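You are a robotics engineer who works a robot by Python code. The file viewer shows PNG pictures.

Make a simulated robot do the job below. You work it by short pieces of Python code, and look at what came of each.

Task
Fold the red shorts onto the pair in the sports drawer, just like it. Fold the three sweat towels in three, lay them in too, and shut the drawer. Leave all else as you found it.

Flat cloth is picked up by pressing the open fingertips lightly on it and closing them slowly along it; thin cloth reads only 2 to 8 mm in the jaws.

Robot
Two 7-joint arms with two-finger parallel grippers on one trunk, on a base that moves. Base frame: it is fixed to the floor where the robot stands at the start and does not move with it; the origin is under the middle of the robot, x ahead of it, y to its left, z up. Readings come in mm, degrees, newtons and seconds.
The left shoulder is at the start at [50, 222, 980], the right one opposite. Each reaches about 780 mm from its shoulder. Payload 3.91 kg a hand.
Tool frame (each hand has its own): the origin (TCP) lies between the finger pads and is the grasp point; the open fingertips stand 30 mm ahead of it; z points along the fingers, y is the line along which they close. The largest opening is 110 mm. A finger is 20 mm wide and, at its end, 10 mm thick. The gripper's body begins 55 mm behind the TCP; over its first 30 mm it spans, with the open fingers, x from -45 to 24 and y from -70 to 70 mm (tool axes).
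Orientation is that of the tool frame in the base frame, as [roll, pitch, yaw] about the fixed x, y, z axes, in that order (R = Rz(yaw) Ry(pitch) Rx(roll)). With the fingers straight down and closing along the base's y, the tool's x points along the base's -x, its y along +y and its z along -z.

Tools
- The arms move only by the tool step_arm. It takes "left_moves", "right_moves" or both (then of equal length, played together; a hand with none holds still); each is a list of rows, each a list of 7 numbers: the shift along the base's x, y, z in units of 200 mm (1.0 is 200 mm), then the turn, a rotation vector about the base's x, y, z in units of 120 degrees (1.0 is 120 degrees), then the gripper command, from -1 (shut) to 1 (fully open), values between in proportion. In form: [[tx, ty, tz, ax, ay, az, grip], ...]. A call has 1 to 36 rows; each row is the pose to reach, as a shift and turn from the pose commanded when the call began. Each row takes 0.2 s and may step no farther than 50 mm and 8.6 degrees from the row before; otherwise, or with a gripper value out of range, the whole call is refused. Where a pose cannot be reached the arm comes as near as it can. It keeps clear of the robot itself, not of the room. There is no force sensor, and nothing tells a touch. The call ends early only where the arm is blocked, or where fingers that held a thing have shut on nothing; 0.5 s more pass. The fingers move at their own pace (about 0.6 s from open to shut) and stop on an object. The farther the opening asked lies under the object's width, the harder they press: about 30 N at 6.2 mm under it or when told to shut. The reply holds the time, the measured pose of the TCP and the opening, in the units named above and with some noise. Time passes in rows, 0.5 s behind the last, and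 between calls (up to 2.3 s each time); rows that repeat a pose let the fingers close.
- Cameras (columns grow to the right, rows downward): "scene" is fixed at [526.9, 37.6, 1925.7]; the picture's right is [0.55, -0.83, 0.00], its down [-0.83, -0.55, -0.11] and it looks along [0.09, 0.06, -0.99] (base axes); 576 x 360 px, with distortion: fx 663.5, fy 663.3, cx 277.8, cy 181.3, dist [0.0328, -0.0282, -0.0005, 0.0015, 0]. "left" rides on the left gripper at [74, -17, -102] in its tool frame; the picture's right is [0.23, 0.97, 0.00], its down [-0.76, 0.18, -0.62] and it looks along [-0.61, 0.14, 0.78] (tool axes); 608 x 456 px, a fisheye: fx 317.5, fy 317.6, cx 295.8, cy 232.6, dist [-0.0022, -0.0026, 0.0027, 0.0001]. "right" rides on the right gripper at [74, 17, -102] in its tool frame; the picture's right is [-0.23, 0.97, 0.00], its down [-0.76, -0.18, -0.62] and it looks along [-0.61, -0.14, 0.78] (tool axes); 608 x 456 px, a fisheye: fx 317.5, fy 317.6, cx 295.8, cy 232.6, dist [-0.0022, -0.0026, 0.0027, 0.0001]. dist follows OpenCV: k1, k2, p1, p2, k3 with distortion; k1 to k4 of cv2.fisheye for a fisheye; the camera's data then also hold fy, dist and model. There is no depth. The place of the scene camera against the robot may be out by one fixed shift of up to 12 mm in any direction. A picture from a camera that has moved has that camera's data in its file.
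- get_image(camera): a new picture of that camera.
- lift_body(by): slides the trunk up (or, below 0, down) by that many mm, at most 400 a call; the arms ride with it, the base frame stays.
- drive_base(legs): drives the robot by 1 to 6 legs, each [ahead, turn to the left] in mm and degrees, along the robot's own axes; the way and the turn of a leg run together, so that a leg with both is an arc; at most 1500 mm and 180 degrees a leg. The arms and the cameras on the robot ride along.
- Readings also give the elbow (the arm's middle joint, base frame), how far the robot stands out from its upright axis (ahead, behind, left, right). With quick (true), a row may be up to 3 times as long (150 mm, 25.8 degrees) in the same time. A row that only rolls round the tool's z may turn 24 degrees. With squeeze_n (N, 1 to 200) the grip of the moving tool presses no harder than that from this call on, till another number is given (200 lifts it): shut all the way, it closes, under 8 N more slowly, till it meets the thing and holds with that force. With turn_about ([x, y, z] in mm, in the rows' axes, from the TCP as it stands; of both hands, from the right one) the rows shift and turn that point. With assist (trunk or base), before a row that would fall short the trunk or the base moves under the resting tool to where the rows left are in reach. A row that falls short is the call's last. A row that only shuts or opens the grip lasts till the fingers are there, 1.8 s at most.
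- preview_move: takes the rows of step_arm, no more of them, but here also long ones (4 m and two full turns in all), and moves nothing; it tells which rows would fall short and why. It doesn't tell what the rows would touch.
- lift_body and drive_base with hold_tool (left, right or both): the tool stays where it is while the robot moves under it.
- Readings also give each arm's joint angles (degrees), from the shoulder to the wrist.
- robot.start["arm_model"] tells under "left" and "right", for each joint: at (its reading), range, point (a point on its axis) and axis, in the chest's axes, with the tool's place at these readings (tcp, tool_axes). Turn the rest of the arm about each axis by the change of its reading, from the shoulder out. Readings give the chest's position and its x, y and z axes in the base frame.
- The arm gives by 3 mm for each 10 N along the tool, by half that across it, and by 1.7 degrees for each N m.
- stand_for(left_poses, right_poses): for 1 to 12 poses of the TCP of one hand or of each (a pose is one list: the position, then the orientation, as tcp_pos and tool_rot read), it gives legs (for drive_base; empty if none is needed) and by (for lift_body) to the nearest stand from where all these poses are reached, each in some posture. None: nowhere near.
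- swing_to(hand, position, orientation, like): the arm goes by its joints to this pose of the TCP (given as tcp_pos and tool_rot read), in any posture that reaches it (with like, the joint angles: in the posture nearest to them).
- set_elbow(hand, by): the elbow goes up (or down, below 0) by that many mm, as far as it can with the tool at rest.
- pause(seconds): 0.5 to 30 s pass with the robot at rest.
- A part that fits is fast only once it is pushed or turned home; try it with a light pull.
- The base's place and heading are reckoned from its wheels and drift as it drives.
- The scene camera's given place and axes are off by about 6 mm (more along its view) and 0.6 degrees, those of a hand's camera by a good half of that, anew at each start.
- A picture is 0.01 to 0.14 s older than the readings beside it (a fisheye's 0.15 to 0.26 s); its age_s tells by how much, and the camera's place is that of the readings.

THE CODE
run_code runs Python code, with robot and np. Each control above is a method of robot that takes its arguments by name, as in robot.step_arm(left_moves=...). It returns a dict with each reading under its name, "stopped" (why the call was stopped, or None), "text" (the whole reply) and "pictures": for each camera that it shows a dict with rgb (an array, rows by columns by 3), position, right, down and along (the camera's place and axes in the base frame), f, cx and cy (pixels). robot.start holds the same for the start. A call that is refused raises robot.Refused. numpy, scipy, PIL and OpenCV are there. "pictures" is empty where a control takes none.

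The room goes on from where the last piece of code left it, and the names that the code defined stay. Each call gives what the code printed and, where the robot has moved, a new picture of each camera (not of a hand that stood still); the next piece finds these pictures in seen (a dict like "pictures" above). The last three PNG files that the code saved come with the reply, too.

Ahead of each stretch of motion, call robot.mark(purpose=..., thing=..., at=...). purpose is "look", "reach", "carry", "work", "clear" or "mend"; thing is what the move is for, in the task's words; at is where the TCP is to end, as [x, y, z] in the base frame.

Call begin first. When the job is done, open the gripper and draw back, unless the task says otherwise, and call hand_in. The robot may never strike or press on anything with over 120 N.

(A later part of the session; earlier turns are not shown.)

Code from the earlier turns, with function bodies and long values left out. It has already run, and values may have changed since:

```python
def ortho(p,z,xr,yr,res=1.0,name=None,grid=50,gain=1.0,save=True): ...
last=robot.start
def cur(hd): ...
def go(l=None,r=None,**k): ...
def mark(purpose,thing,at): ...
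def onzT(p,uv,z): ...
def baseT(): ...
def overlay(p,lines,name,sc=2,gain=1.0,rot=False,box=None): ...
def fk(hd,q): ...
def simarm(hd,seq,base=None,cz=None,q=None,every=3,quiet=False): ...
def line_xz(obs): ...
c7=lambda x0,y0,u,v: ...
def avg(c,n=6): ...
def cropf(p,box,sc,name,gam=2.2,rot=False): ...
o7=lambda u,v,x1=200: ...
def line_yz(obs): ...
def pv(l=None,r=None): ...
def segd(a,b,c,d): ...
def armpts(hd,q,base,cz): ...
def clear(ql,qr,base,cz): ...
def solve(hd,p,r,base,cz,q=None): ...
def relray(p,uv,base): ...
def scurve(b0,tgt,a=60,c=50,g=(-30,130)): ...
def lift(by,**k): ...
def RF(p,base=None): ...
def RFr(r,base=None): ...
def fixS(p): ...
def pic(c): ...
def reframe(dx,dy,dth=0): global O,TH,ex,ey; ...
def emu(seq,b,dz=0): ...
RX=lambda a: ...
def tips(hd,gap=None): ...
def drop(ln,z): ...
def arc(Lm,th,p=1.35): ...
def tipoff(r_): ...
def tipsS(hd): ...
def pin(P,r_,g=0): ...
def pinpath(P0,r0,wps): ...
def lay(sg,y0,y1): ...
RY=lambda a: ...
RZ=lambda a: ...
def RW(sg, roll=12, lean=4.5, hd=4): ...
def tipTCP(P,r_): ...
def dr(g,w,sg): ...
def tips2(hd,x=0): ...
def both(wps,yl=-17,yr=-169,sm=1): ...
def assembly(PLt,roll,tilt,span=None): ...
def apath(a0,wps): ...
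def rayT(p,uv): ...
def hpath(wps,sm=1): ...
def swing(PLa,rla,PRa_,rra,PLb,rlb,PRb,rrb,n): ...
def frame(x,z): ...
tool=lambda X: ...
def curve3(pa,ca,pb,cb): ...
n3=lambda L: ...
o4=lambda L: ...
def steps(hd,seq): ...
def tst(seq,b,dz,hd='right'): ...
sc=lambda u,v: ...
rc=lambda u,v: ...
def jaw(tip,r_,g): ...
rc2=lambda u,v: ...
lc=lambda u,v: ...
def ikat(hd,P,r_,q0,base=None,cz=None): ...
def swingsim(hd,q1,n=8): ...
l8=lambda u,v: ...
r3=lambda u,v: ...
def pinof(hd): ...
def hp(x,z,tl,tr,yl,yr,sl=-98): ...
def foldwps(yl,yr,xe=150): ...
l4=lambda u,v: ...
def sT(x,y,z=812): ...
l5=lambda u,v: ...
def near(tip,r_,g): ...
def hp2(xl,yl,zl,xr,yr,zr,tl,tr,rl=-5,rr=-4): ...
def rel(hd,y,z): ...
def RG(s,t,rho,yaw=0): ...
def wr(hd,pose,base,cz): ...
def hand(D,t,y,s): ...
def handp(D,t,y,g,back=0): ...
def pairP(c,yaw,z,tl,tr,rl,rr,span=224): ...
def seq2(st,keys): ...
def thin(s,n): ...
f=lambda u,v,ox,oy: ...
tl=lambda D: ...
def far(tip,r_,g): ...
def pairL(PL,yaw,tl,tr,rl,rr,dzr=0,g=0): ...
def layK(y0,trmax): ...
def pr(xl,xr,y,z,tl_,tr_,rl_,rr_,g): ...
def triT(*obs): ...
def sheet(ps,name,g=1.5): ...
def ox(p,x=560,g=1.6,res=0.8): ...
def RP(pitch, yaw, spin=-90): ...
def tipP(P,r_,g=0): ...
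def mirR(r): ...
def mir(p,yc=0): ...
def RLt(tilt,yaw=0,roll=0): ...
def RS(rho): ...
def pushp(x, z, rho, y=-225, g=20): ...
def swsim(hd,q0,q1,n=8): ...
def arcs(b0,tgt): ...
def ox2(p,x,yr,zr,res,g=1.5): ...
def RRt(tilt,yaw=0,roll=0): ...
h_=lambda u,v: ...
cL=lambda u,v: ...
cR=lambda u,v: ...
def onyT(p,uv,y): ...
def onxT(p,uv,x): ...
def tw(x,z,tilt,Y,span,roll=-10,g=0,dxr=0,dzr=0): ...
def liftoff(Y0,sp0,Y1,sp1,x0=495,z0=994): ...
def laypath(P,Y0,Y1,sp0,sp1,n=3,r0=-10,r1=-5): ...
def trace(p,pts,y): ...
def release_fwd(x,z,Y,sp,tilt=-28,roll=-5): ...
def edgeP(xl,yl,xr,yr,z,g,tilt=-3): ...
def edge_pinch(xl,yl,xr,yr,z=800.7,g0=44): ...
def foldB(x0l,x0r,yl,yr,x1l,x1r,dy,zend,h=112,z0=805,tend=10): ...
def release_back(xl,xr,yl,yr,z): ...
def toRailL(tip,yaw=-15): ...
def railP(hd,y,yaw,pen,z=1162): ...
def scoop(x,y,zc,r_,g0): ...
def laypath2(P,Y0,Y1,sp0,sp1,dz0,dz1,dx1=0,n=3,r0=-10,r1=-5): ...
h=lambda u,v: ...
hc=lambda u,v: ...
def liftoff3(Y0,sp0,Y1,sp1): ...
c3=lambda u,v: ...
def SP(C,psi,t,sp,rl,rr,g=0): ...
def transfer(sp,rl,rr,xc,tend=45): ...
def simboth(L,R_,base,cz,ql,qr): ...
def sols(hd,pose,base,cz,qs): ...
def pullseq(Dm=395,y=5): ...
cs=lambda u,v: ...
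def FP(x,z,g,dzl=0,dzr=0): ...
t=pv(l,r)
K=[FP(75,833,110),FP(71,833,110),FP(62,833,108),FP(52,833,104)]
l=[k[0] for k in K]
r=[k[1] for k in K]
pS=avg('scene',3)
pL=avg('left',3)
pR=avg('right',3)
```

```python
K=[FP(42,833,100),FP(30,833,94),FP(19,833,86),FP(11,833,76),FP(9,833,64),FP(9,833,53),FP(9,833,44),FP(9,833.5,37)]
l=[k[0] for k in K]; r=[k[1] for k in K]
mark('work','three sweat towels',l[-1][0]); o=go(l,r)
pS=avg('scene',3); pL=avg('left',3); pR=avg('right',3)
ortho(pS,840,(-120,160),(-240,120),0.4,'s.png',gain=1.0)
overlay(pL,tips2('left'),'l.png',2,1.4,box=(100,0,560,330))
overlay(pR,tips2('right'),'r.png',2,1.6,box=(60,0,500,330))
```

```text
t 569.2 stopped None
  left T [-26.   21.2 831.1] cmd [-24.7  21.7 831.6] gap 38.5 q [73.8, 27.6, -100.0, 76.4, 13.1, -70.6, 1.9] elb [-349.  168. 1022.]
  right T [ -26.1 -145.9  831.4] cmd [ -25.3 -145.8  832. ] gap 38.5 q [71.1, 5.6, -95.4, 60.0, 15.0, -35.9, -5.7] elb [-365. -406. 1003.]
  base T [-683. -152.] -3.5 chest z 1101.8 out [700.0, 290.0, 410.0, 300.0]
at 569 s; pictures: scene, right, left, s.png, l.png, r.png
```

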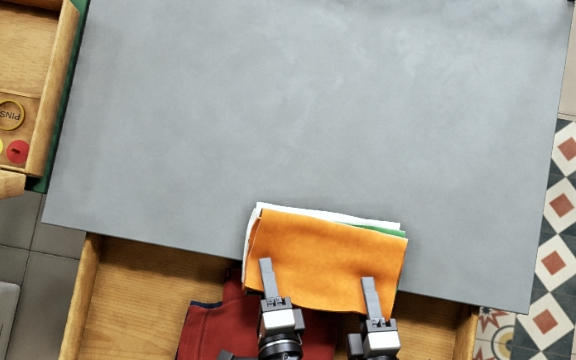

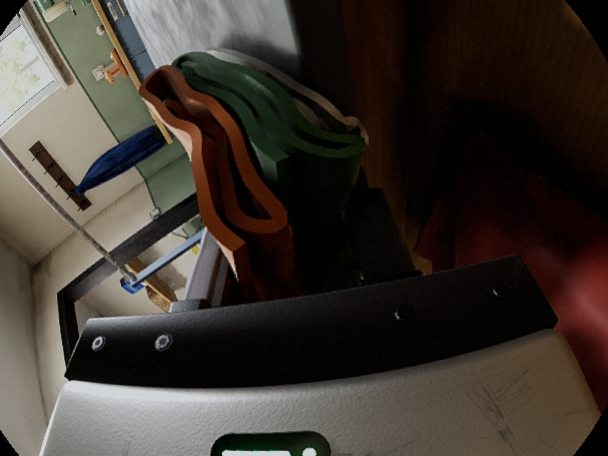

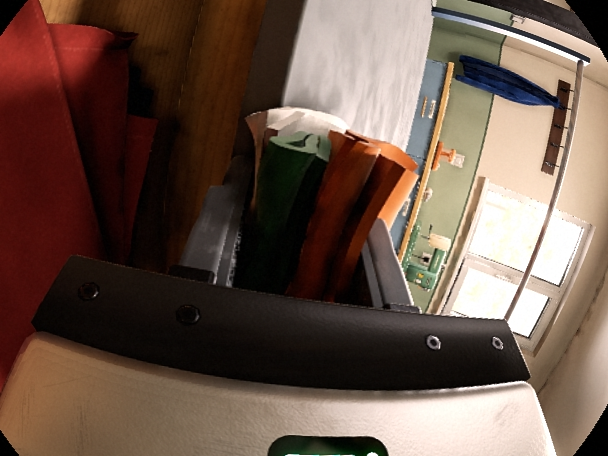

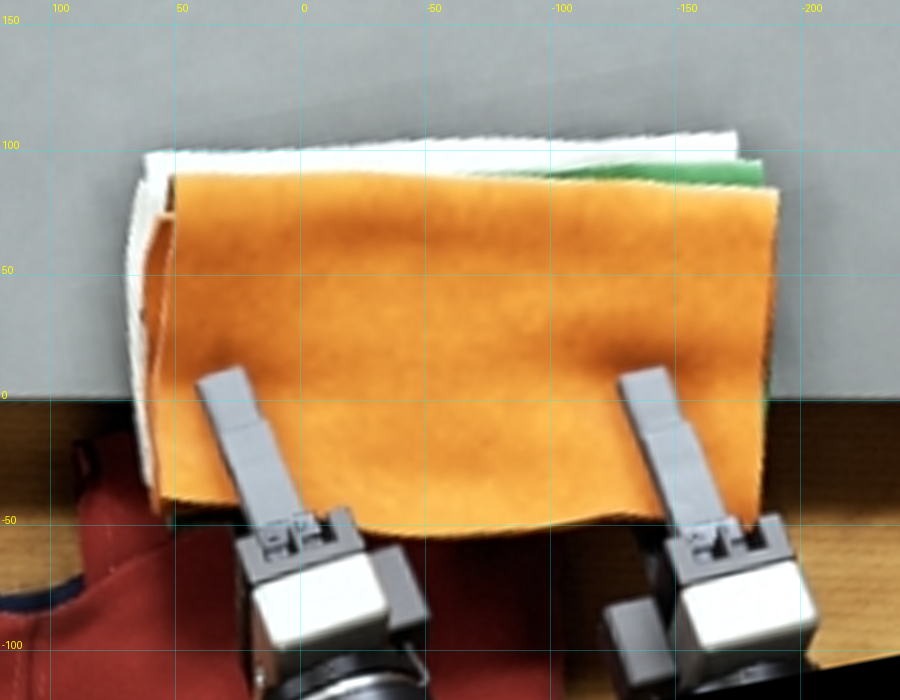

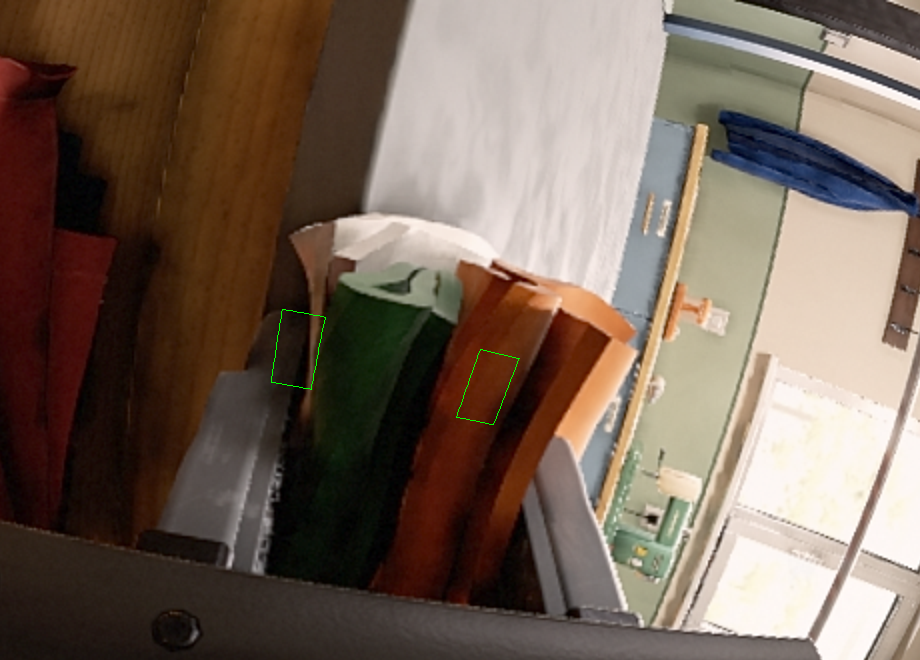

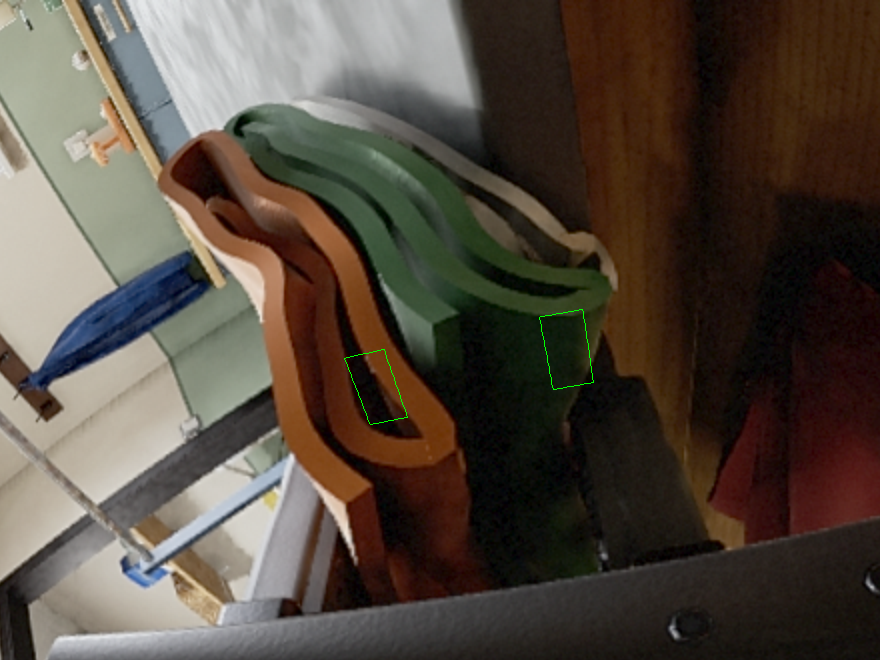

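```python
a,b=FP(9,834,29)
l=[(a[0],a[1],29),(a[0],a[1],0),(a[0],a[1],0)]; r=[(b[0],b[1],29),(b[0],b[1],0),(b[0],b[1],0)]
mark('reach','three sweat towels',l[-1][0]); o=go(l,r)
pL=avg('left',3); pR=avg('right',3)
overlay(pL,tips2('left'),'l.png',2,1.8,box=(100,0,560,330))
overlay(pR,tips2('right'),'r.png',2,2.0,box=(60,0,500,330))
for hd in('left','right'):
    p,r_,g=cur(hd); print(hd,(p+30*r_.as_matrix()[:,2]).round(1))
```

```text
t 574.8 stopped None
  left T [-23.6  21.3 835.6] cmd [-22.7  21.7 835.5] gap 24.8 q [74.2, 27.6, -99.6, 76.3, 13.8, -70.4, 1.1] elb [-349.  168. 1025.]
  right T [ -23.1 -145.7  835.3] cmd [ -23.3 -145.8  835.9] gap 24.8 q [71.8, 5.4, -95.5, 59.4, 16.7, -35.4, -6.7] elb [-364. -405. 1007.]
  base T [-683. -152.] -3.5 chest z 1101.8 out [700.0, 290.0, 410.0, 300.0]
left [  1.7  32.  821.4]
right [   1.7 -138.   821.4]
at 578 s; pictures: scene, right, left, l.png, r.png
```

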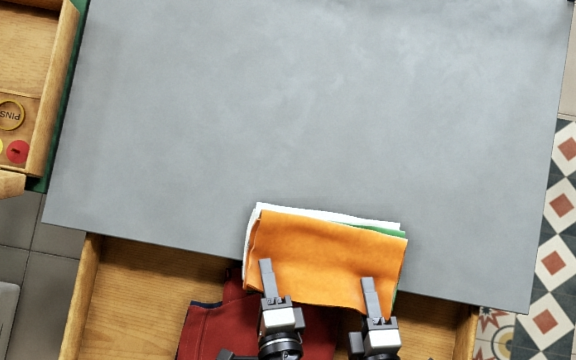

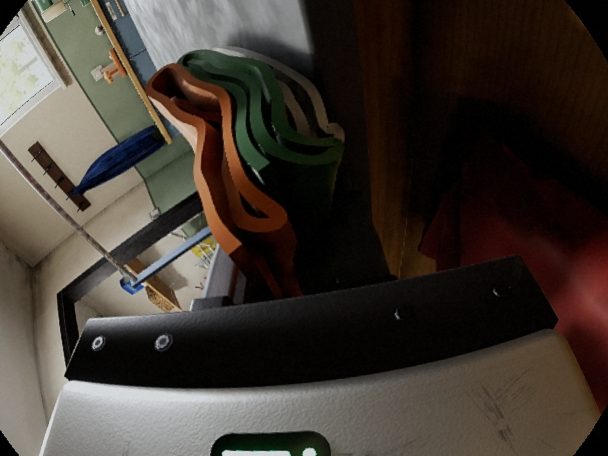

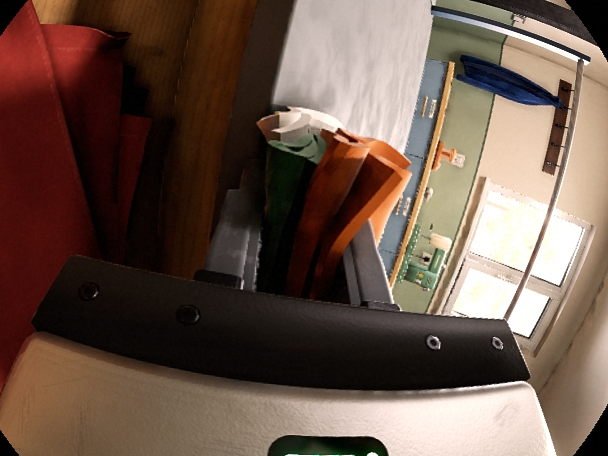

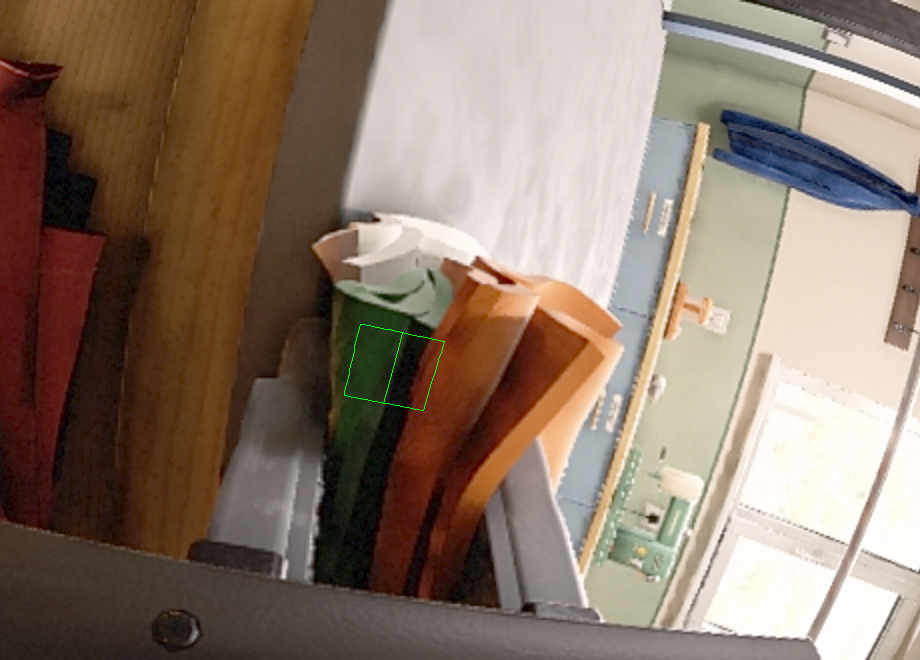

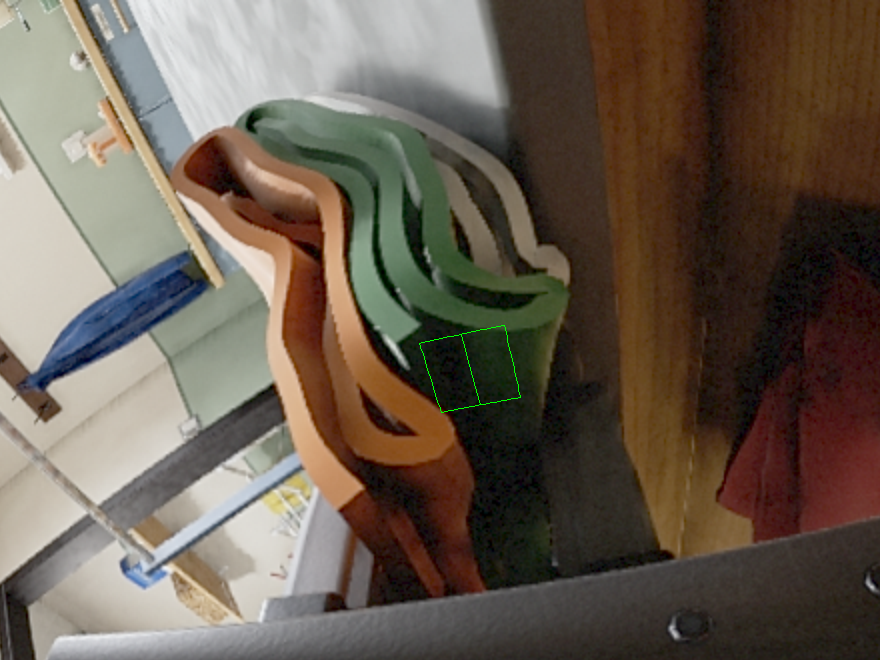

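```python
from scipy.interpolate import PchipInterpolator as PI
keysT=np.array([(1.7,-53,821.4,0,60),(-4,-53,838,0,60),(-20,-55,878,-2,57),(-45,-70,912,-11,53),(-85,-120,924,-33,49),(-125,-190,914,-60,46),(-150,-243,885,-83,44),(-154,-254,842,-90,43),(-154,-254,800,-90,43)])
tk=np.array([0,1,2.5,4,7.3,11.3,14.8,16.8,19])
F=PI(tk,keysT)
K=[SP(v[:3],v[3],v[4],170,20,15) for v in F(np.arange(1,20))]
l=[k[0] for k in K]; r=[k[1] for k in K]
Kl=[SP((-154,y,z),-90,43,170,20,15) for y,z in[(-252,775),(-240,750),(-228,732),(-220,722)]]
print(steps('left',l),steps('right',r)); t=pv(l+[k[0] for k in Kl],r+[k[1] for k in Kl]); print(t[:400])
w,cl,out=simboth(l+[k[0] for k in Kl],r+[k[1] for k in Kl],baseT(),1101,last['left_joint angles'],last['right_joint angles']); print(w,cl,[o_[2] for o_ in out]); print(out[-1])
for p,cam in zip(Kl[-1],([74,-17,-102],[74,17,-102])):
    M=p[1].as_matrix(); print('cam',(p[0]+M@cam).round(0),'body',[(p[0]+M@[a,b,-55]).round(0).tolist() for a in(-24,24) for b in(-62,62)])
```

```text
(np.float64(29.8), np.float64(7.4)) (np.float64(35.5), np.float64(7.4))
every row is in reach
0 97 [145, 145, 145, 145, 145, 145, 145, 145, 145, 145, 145, 145, 144, 137, 127, 117, 111, 109, 108, 105, 102, 99, 97]
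(array([  59.,   12.,  -76.,   50.,   89.,  -34., -147.]), array([  76.,  -12., -119.,   66.,   64., -100.,   77.]), 97, 0, 0)
cam [ -45. -106.  820.] body [[-121.0, -126.0, 732.0], [-121.0, -216.0, 817.0], [-76.0, -115.0, 744.0], [-76.0, -205.0, 829.0]]
cam [-345. -134.  790.] body [[-238.0, -205.0, 829.0], [-238.0, -114.0, 744.0], [-284.0, -214.0, 820.0], [-284.0, -123.0, 735.0]]
at 580 s; pictures: scene
```

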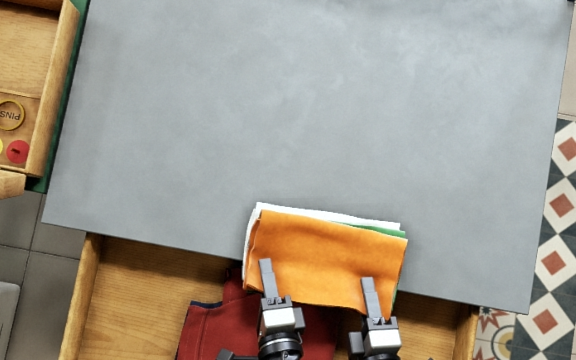

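```python
mark('carry','three sweat towels',Kl[-1][0][0]); o=go(l[:4],r[:4])
pS=avg('scene',2); pL=avg('left',2); pR=avg('right',2)
cropf(pL,(100,0,560,330),2,'l.png',1.5); cropf(pR,(60,0,500,330),2,'r.png',1.8)
```

```text
t 582.4 stopped None
  left T [-53.7   7.  927.6] cmd [-52.8   7.7 929. ] gap 24.1 q [85.9, 37.0, -96.4, 94.6, 29.8, -72.8, -15.6] elb [-358.  211. 1081.]
  right T [ -85.1 -156.9  927.9] cmd [ -85.4 -156.6  929.4] gap 24.5 q [82.5, 12.0, -91.9, 85.2, 30.6, -65.4, -3.1] elb [-356. -440. 1062.]
  base T [-683. -152.] -3.5 chest z 1100.7 out [650.0, 290.0, 450.0, 320.0]
at 586 s; pictures: scene, right, left, l.png, r.png
```

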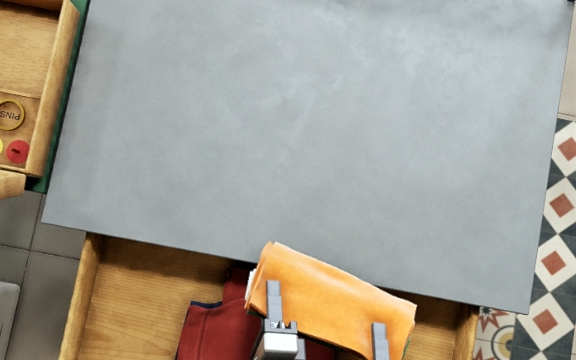

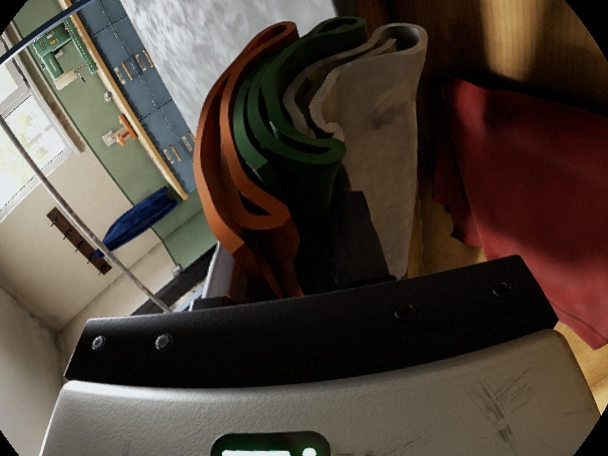

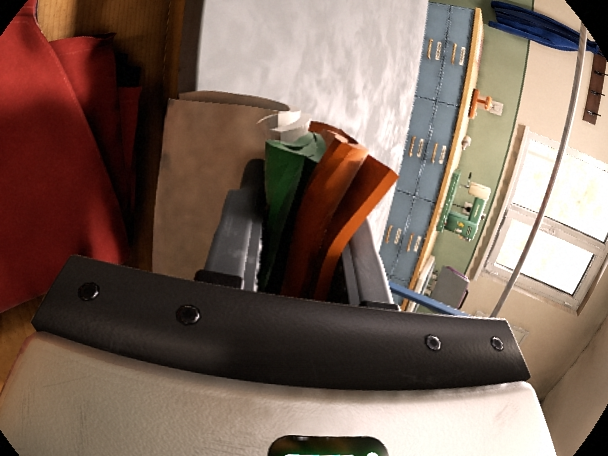

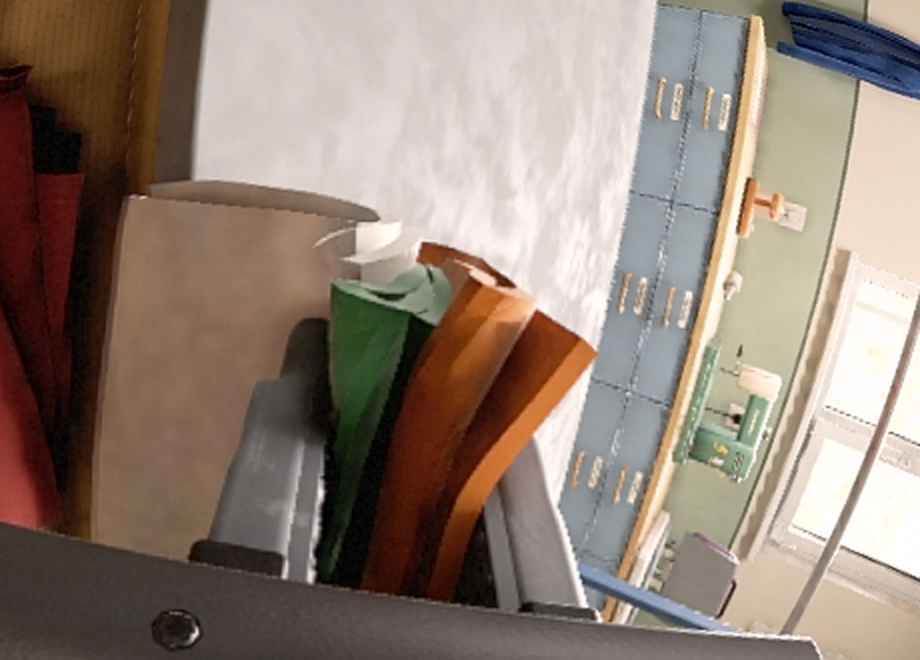

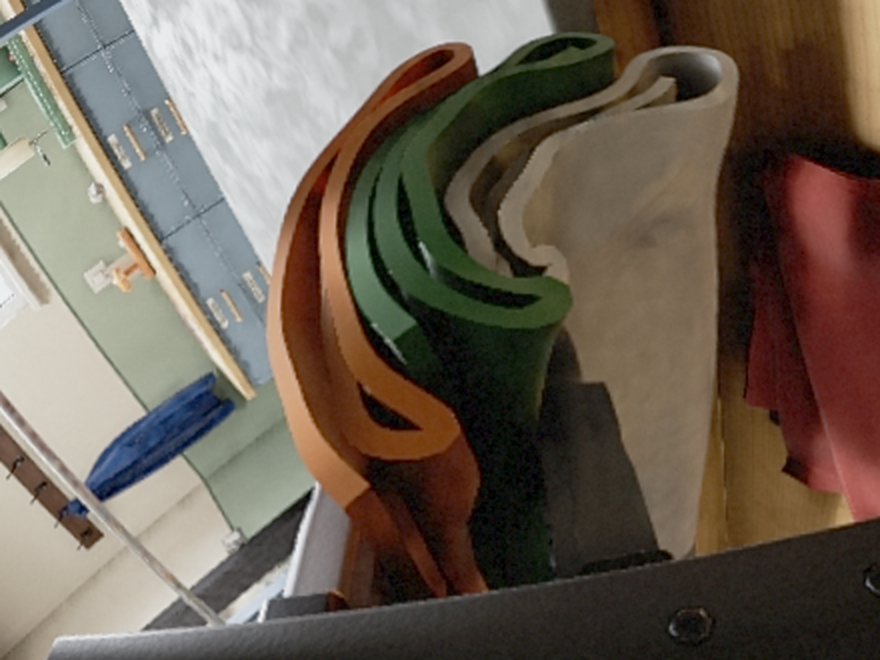

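```python
keysT=np.array([(-45,-70,912,-11,53),(-88,-120,928,-33,53),(-128,-190,922,-60,52),(-151,-252,895,-83,52),(-154,-276,855,-90,52),(-154,-280,822,-90,52)])
tk=np.array([0,3.3,7.3,10.8,13,15]); F=PI(tk,keysT)
K=[SP(v[:3],v[3],v[4],170,20,15) for v in F(np.arange(1,16))]
l=[k[0] for k in K]; r=[k[1] for k in K]
Kl=[SP((-154,y,z),-90,t_,170,20,15) for y,z,t_ in[(-275,790,52),(-250,760,50),(-225,740,47),(-200,730,45)]]
print(steps('left',l),steps('right',r)); t=pv(l+[k[0] for k in Kl],r+[k[1] for k in Kl]); print(t[:400])
if 'every row' in t:
    mark('carry','three sweat towels',Kl[-1][0][0]); o=go(l,r)
    pS=avg('scene',2); pL=avg('left',3); pR=avg('right',3)
    DR=[[(30,-342,678),(-348,-342,678),(-348,0,678)],[(0,-342,755),(-348,-342,755)]]
    overlay(pL,DR,'l.png',2,1.5); overlay(pR,DR,'r.png',2,1.6)
```

```text
(np.float64(27.8), np.float64(7.3)) (np.float64(26.5), np.float64(7.3))
every row is in reach
t 591.5 stopped None
  left T [ -80.  -257.4  838. ] cmd [ -79.3 -257.8  839.4] gap 23.8 q [74.5, 12.4, -93.9, 59.2, 107.0, -24.9, -136.5] elb [-331.   91. 1021.]
  right T [-246.3 -257.5  838.5] cmd [-246.8 -257.2  839.8] gap 23.4 q [95.1, -7.2, -126.0, 83.4, 78.9, -103.6, 78.2] elb [-349. -345. 1116.]
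  base T [-683. -152.] -3.5 chest z 1101.5 out [660.0, 290.0, 330.0, 290.0]
at 596 s; pictures: scene, right, left, l.png, r.png
```

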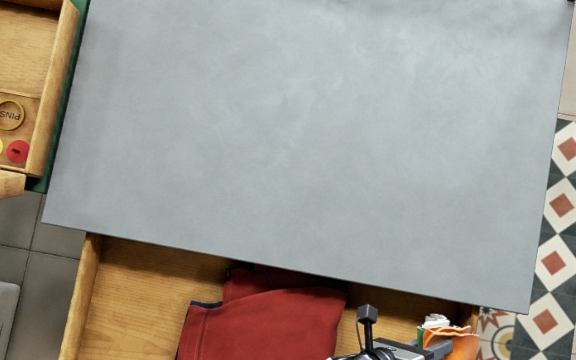

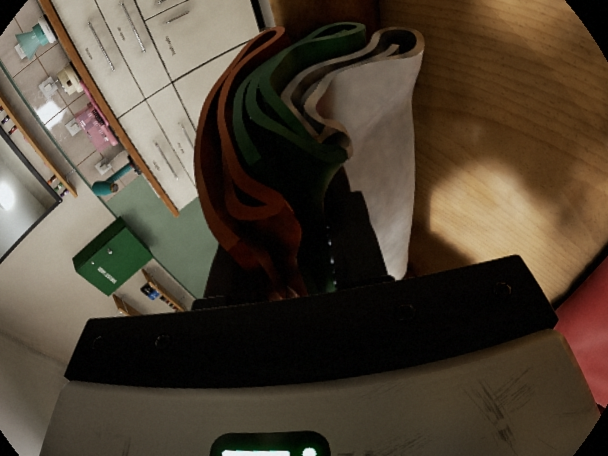

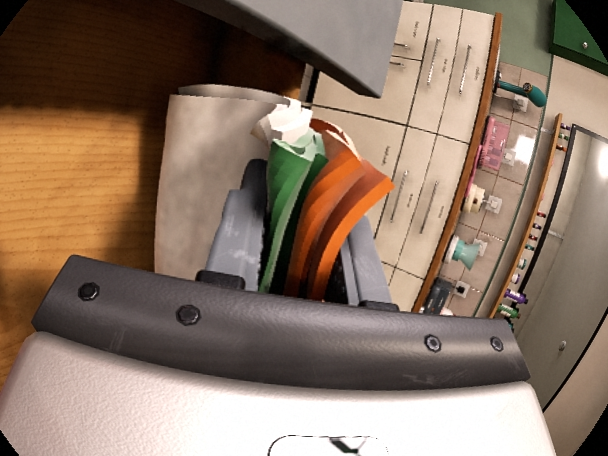

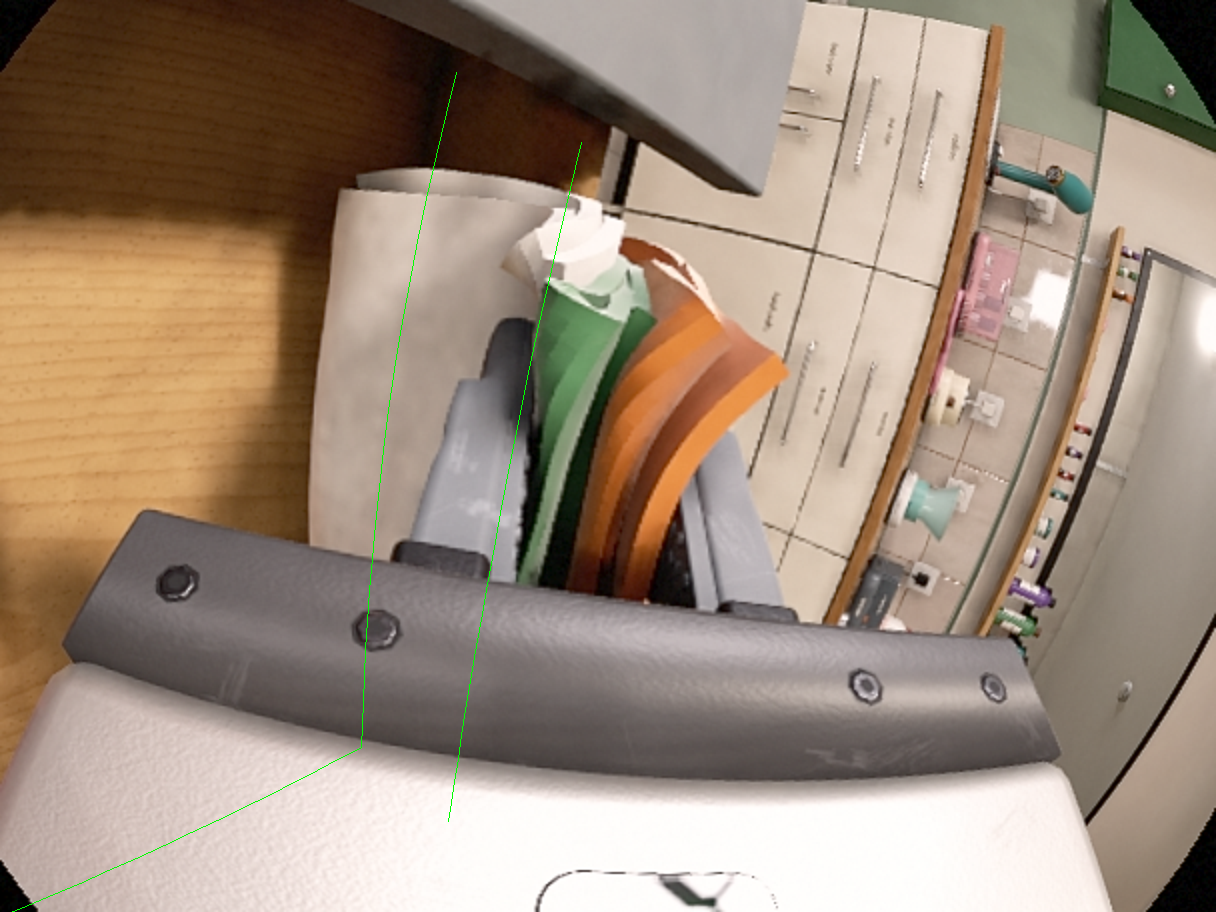

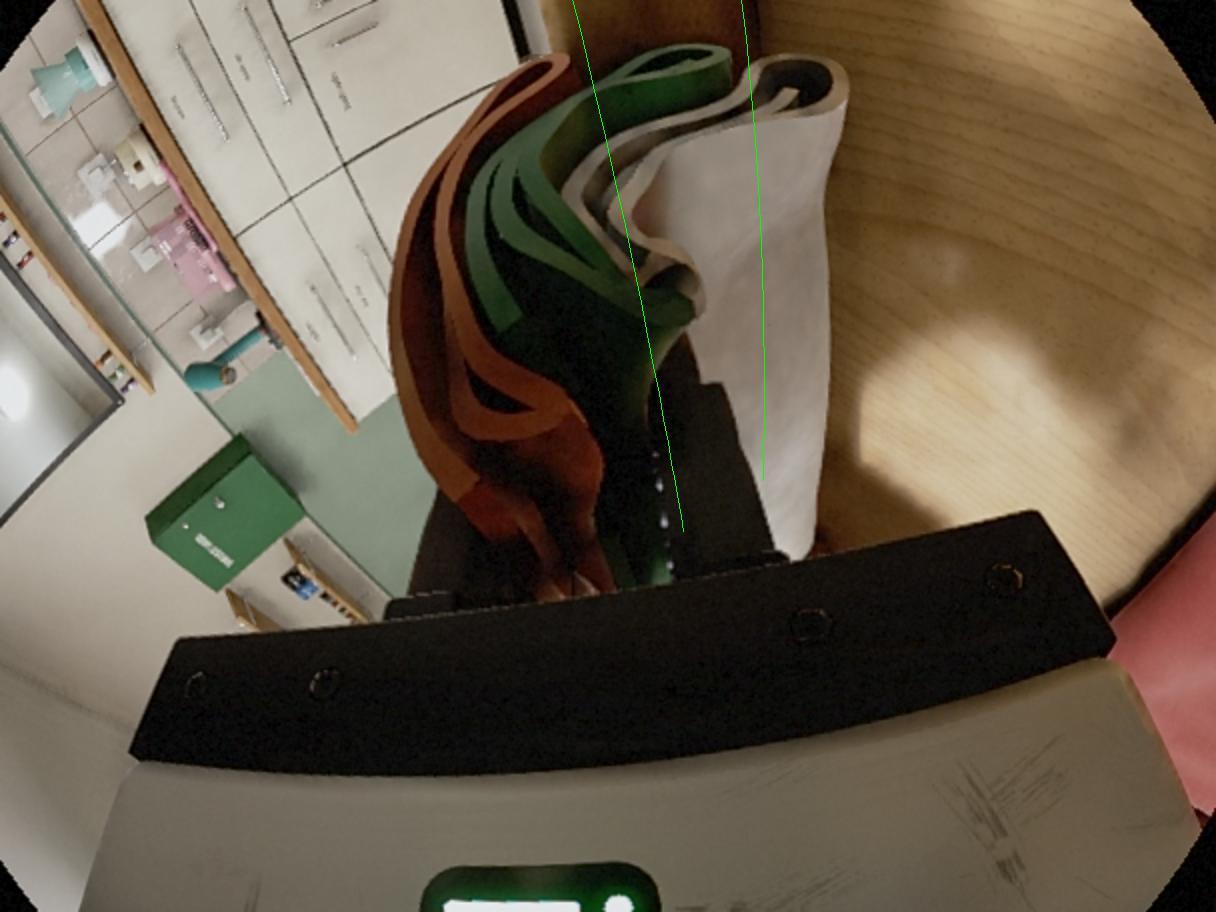

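```python
for nm,x,pts in [('orange',-289,[(470,485),(400,350),(410,215),(470,125),(545,55),(572,72)]),('green',-285,[(695,315),(510,200),(545,140),(620,70),(700,45),(730,65)]),('beige',-275,[(700,290),(620,215),(660,140),(760,62),(830,60),(847,85),(825,110)])]:
    print(nm,[onxT(pR,h(*p),x)[[1,2]].round(0).tolist() for p in pts])
print('L beige',[onxT(pL,h(*p),-34)[[1,2]].round(0).tolist() for p in [(340,190),(358,177),(500,182),(580,205),(505,265)]])
print('wall floor',[onzT(pR,h(*p),678).round(0) for p in[(757,5),(762,45)]],[onzT(pL,h(*p),678).round(0) for p in[(447,50),(425,160)]])
print('wall top',[onyT(pR,h(*p),-342).round(0) for p in[(560,20)]],[onyT(pL,h(*p),-342).round(0) for p in[(590,150)]])
print('shorts edge',[onzT(pR,h(*p),695).round(0) for p in[(1115,615),(1215,510)]])
print('beige both',triT((pL,h(310,500)),(pR,h(828,330))))
cropf(pS,(330,280,520,360),6,'s.png',1.5)
```

```text
orange [[-232.0, 867.0], [-261.0, 861.0], [-296.0, 840.0], [-323.0, 808.0], [-348.0, 765.0], [-325.0, 774.0]]
green [[-234.0, 828.0], [-287.0, 823.0], [-303.0, 802.0], [-321.0, 761.0], [-315.0, 734.0], [-295.0, 744.0]]
beige [[-246.0, 815.0], [-276.0, 806.0], [-293.0, 776.0], [-308.0, 715.0], [-291.0, 700.0], [-276.0, 717.0], [-270.0, 737.0]]
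L beige [[-287.0, 691.0], [-240.0, 769.0], [-229.0, 826.0], [-248.0, 829.0], [92.0, 1111.0]]
wall floor [array([[-283., -335.,  678.]]), array([[-267., -335.,  678.]])] [array([[  38., -333.,  678.]]), array([[ -13., -337.,  678.]])]
wall top [array([-300., -342.,  761.])] [array([  -3., -342.,  760.])]
shorts edge [array([[-100., -117.,  695.]]), array([[-184., -119.,  695.]])]
beige both (array([-157., -289.,  698.]), [1.0, 1.0])
at 596 s; pictures: s.png
```

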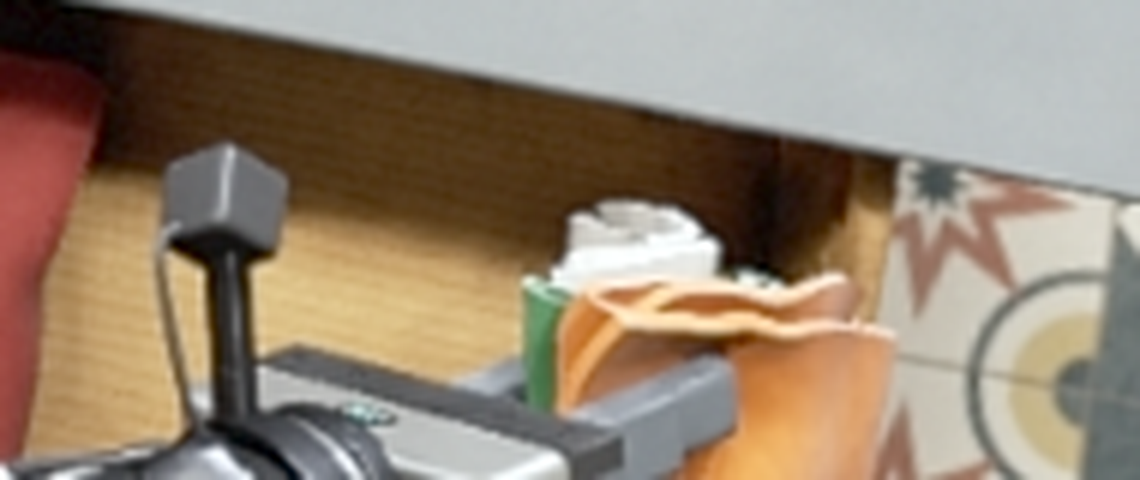

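```python
Wl=[(-296,823,52),(-307,818,52),(-304,804,52),(-292,796,52),(-275,787,52),(-255,772,51),(-236,755,49),(-219,739,47)]
K=[SP((-154,y,z),-90,t_,170,20,15) for y,z,t_ in Wl]
l=[k[0] for k in K]; r=[k[1] for k in K]
print(steps('left',l),steps('right',r)); t=pv(l,r); print(t[:400])
if 'every row' in t:
    mark('carry','three sweat towels',l[-1][0]); o=go(l,r)
    pS=avg('scene',2); pL=avg('left',3); pR=avg('right',3)
    overlay(pL,DR,'l.png',2,1.5); overlay(pR,DR,'r.png',2,1.8)
```

```text
(np.float64(24.5), np.float64(2.0)) (np.float64(24.5), np.float64(2.0))
every row is in reach
t 600.3 stopped None
  left T [ -80.6 -197.7  757.2] cmd [ -79.3 -198.4  758.2] gap 23.8 q [65.5, 16.3, -90.8, 55.3, 108.5, -25.6, -150.4] elb [-349.  112.  980.]
  right T [-247.  -198.1  757. ] cmd [-246.8 -197.8  758.8] gap 23.4 q [79.8, -17.1, -126.0, 63.3, 72.1, -99.9, 76.3] elb [-366. -294. 1039.]
  base T [-683. -152.] -3.5 chest z 1100.5 out [650.0, 290.0, 350.0, 290.0]
at 605 s; pictures: scene, right, left, l.png, r.png
```

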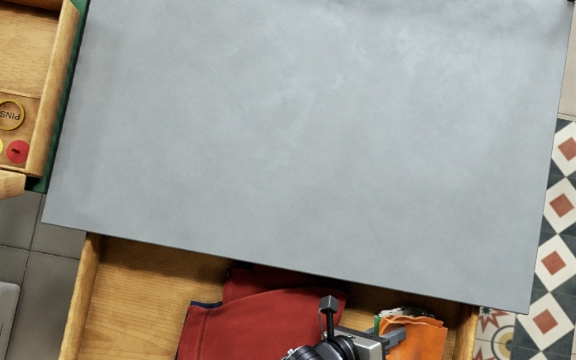

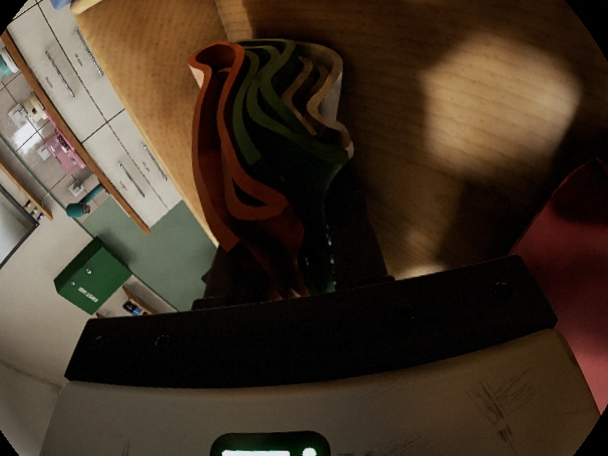

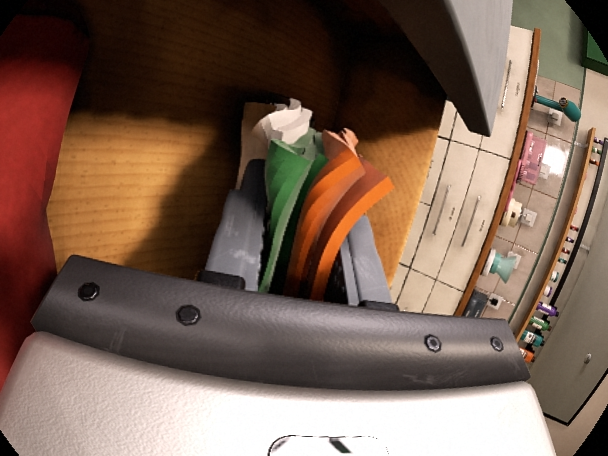

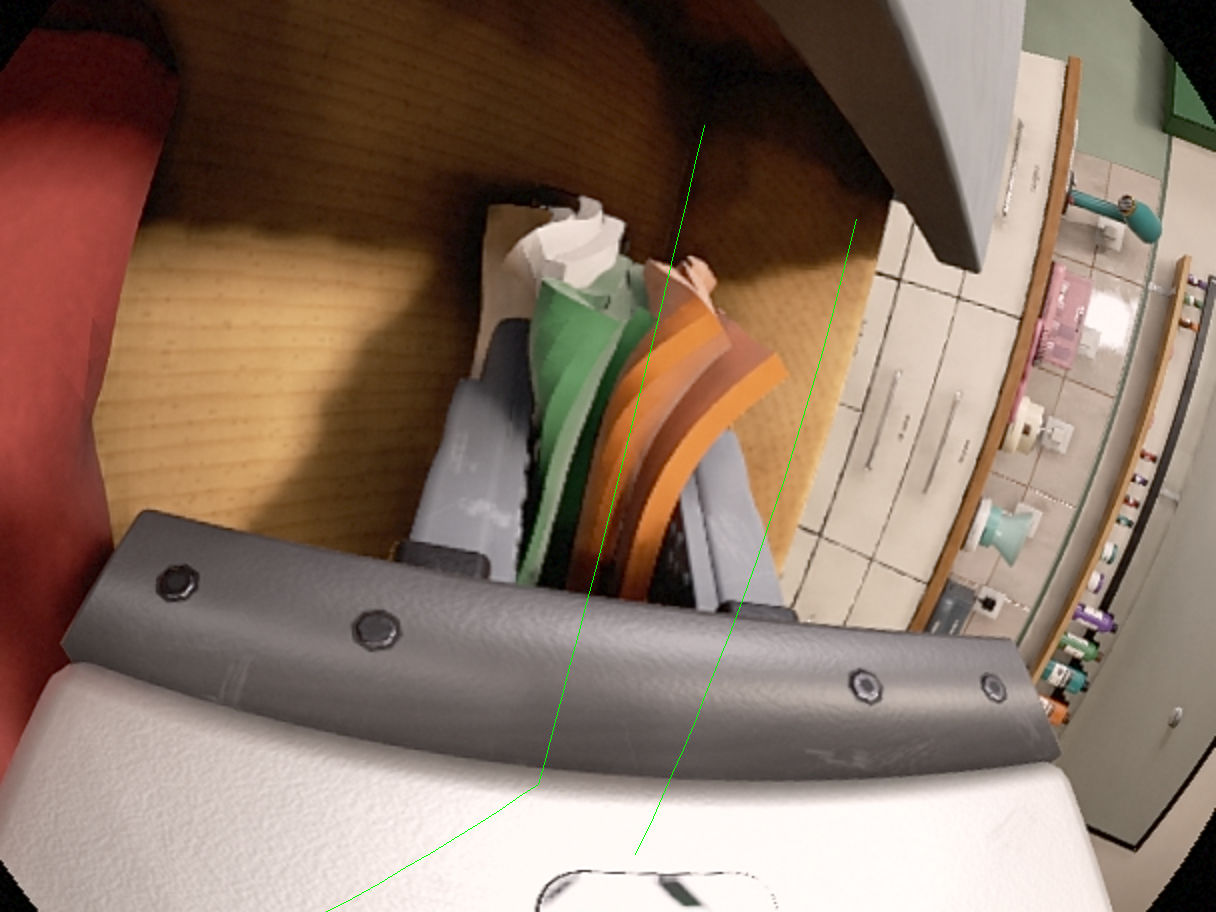

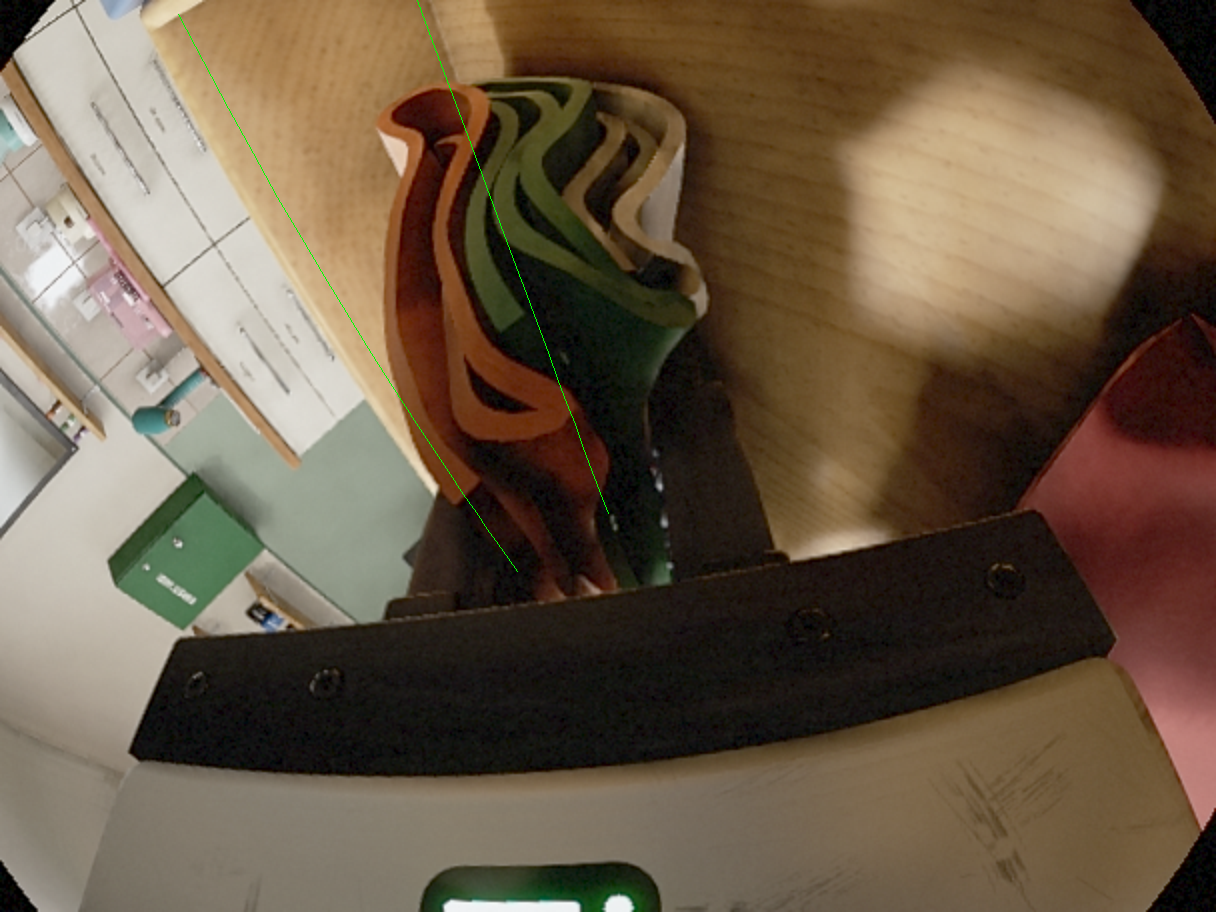

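```python
for nm,x,pts in [('orange',-289,[(470,485),(400,350),(395,215),(412,150),(382,125),(440,85),(485,100)]),('green',-285,[(695,315),(560,250),(520,170),(585,100),(540,80),(470,88)]),('beige',-275,[(705,290),(665,248),(620,215),(650,170),(682,130),(650,95),(595,88)])]:
    print(nm,[onxT(pR,h(*p),x)[[1,2]].round(0).tolist() for p in pts])
print('beige on floor',onzT(pR,h(683,125),680).round(0),onzT(pL,h(487,207),680).round(0),onzT(pL,h(590,197),685).round(0))
print('shorts',[onzT(pR,h(*p),700).round(0) for p in[(1022,505),(1190,316)]],[onzT(pL,h(*p),700).round(0) for p in[(180,75),(95,415),(112,550)]])
cropf(pR,(170,20,380,200),5,'r.png',2.2); cropf(pS,(330,280,520,360),6,'s.png',1.5)
```

```text
orange [[-175.0, 788.0], [-204.0, 779.0], [-243.0, 756.0], [-269.0, 735.0], [-300.0, 727.0], [-306.0, 701.0], [-273.0, 708.0]]
green [[-174.0, 748.0], [-204.0, 747.0], [-235.0, 729.0], [-250.0, 694.0], [-277.0, 686.0], [-300.0, 695.0]]
beige [[-184.0, 734.0], [-198.0, 727.0], [-214.0, 723.0], [-221.0, 705.0], [-228.0, 684.0], [-252.0, 667.0], [-274.0, 668.0]]
beige on floor [[-274. -231.  680.]] [[ -34. -228.  680.]] [[ -22. -268.  685.]]
shorts [array([[-221., -120.,  700.]]), array([[-287., -109.,  700.]])] [array([[ -21., -126.,  700.]]), array([[ -86., -116.,  700.]]), array([[-115., -118.,  700.]])]
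at 605 s; pictures: r.png, s.png
```

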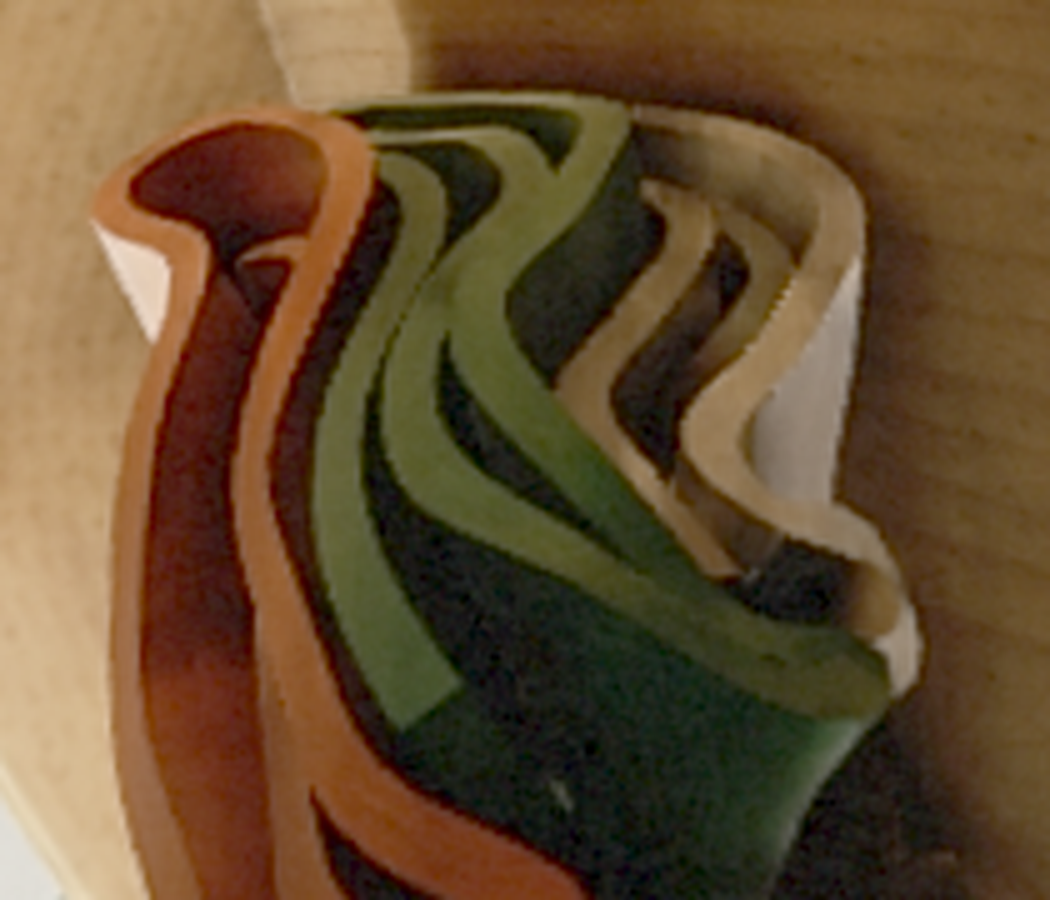

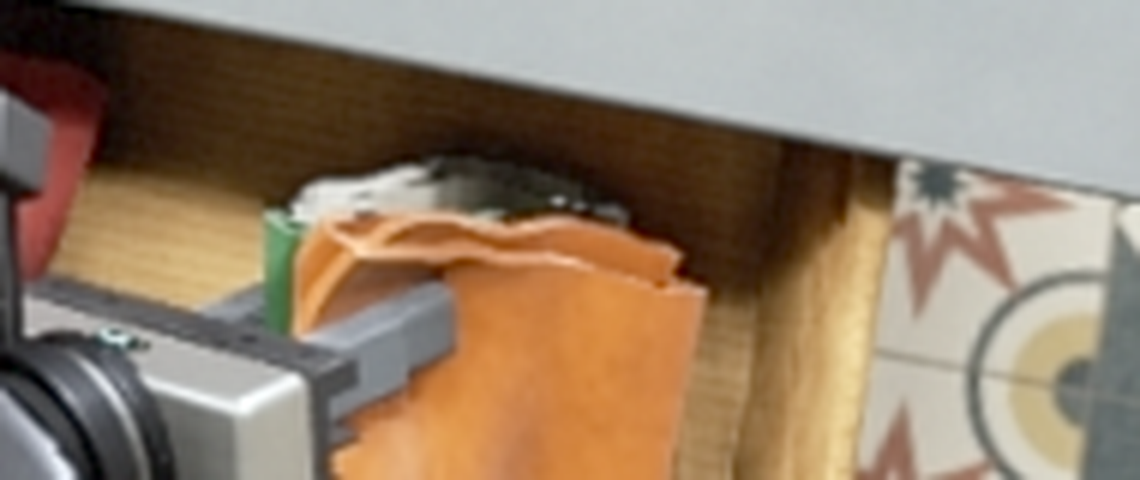

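```python
K=[SP((-154,y,z),-90,t_,170,20,15) for y,z,t_ in [(-207,729,45),(-197,722,43)]]
l=[k[0] for k in K]; r=[k[1] for k in K]
def lowtip(p,g=24):
    M=p[1].as_matrix(); u=M[:,1]*np.sign(M[2,1]); return p[0]+30*M[:,2]-g/2*u
tl_,tr_=lowtip(l[-1]),lowtip(r[-1]); print(tl_,tr_)
Wr=[(0,0,42),(1,-1,62),(12,2,72),(32,11,72),(55,26,72),(72,55,72),(78,95,72)]
l2=[jaw(tl_+[0,dy,dz],l[-1][1],g) for dy,dz,g in Wr]; r2=[jaw(tr_+[0,dy,dz],r[-1][1],g) for dy,dz,g in Wr]
print(steps('left',l+l2),steps('right',r+r2)); t=pv(l+l2,r+r2); print(t[:500])
for p,cam in ((l2[1],[74,-17,-102]),(r2[1],[74,17,-102]),(r[-1],[74,17,-102]),(r2[4],[74,17,-102])):
    M=p[1].as_matrix(); print('cam',(p[0]+M@cam).round(0),'body low',min([(p[0]+M@[a,b,-55]).round(0).tolist() for a in(-24,24) for b in(-62,62)],key=lambda v:v[2]))
```

```text
[ -69.         -188.22375558  713.81601968] [-239.         -188.22375558  713.81601968]
(np.float64(40.4), np.float64(2.0)) (np.float64(40.4), np.float64(2.0))
every row is in reach
cam [-45. -96. 832.] body low [-121.0, -116.0, 744.0]
cam [-345. -124.  802.] body low [-284.0, -113.0, 747.0]
cam [-345. -111.  790.] body low [-284.0, -100.0, 735.0]
cam [-345.  -73.  832.] body low [-284.0, -62.0, 778.0]
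at 608 s; pictures: scene
```

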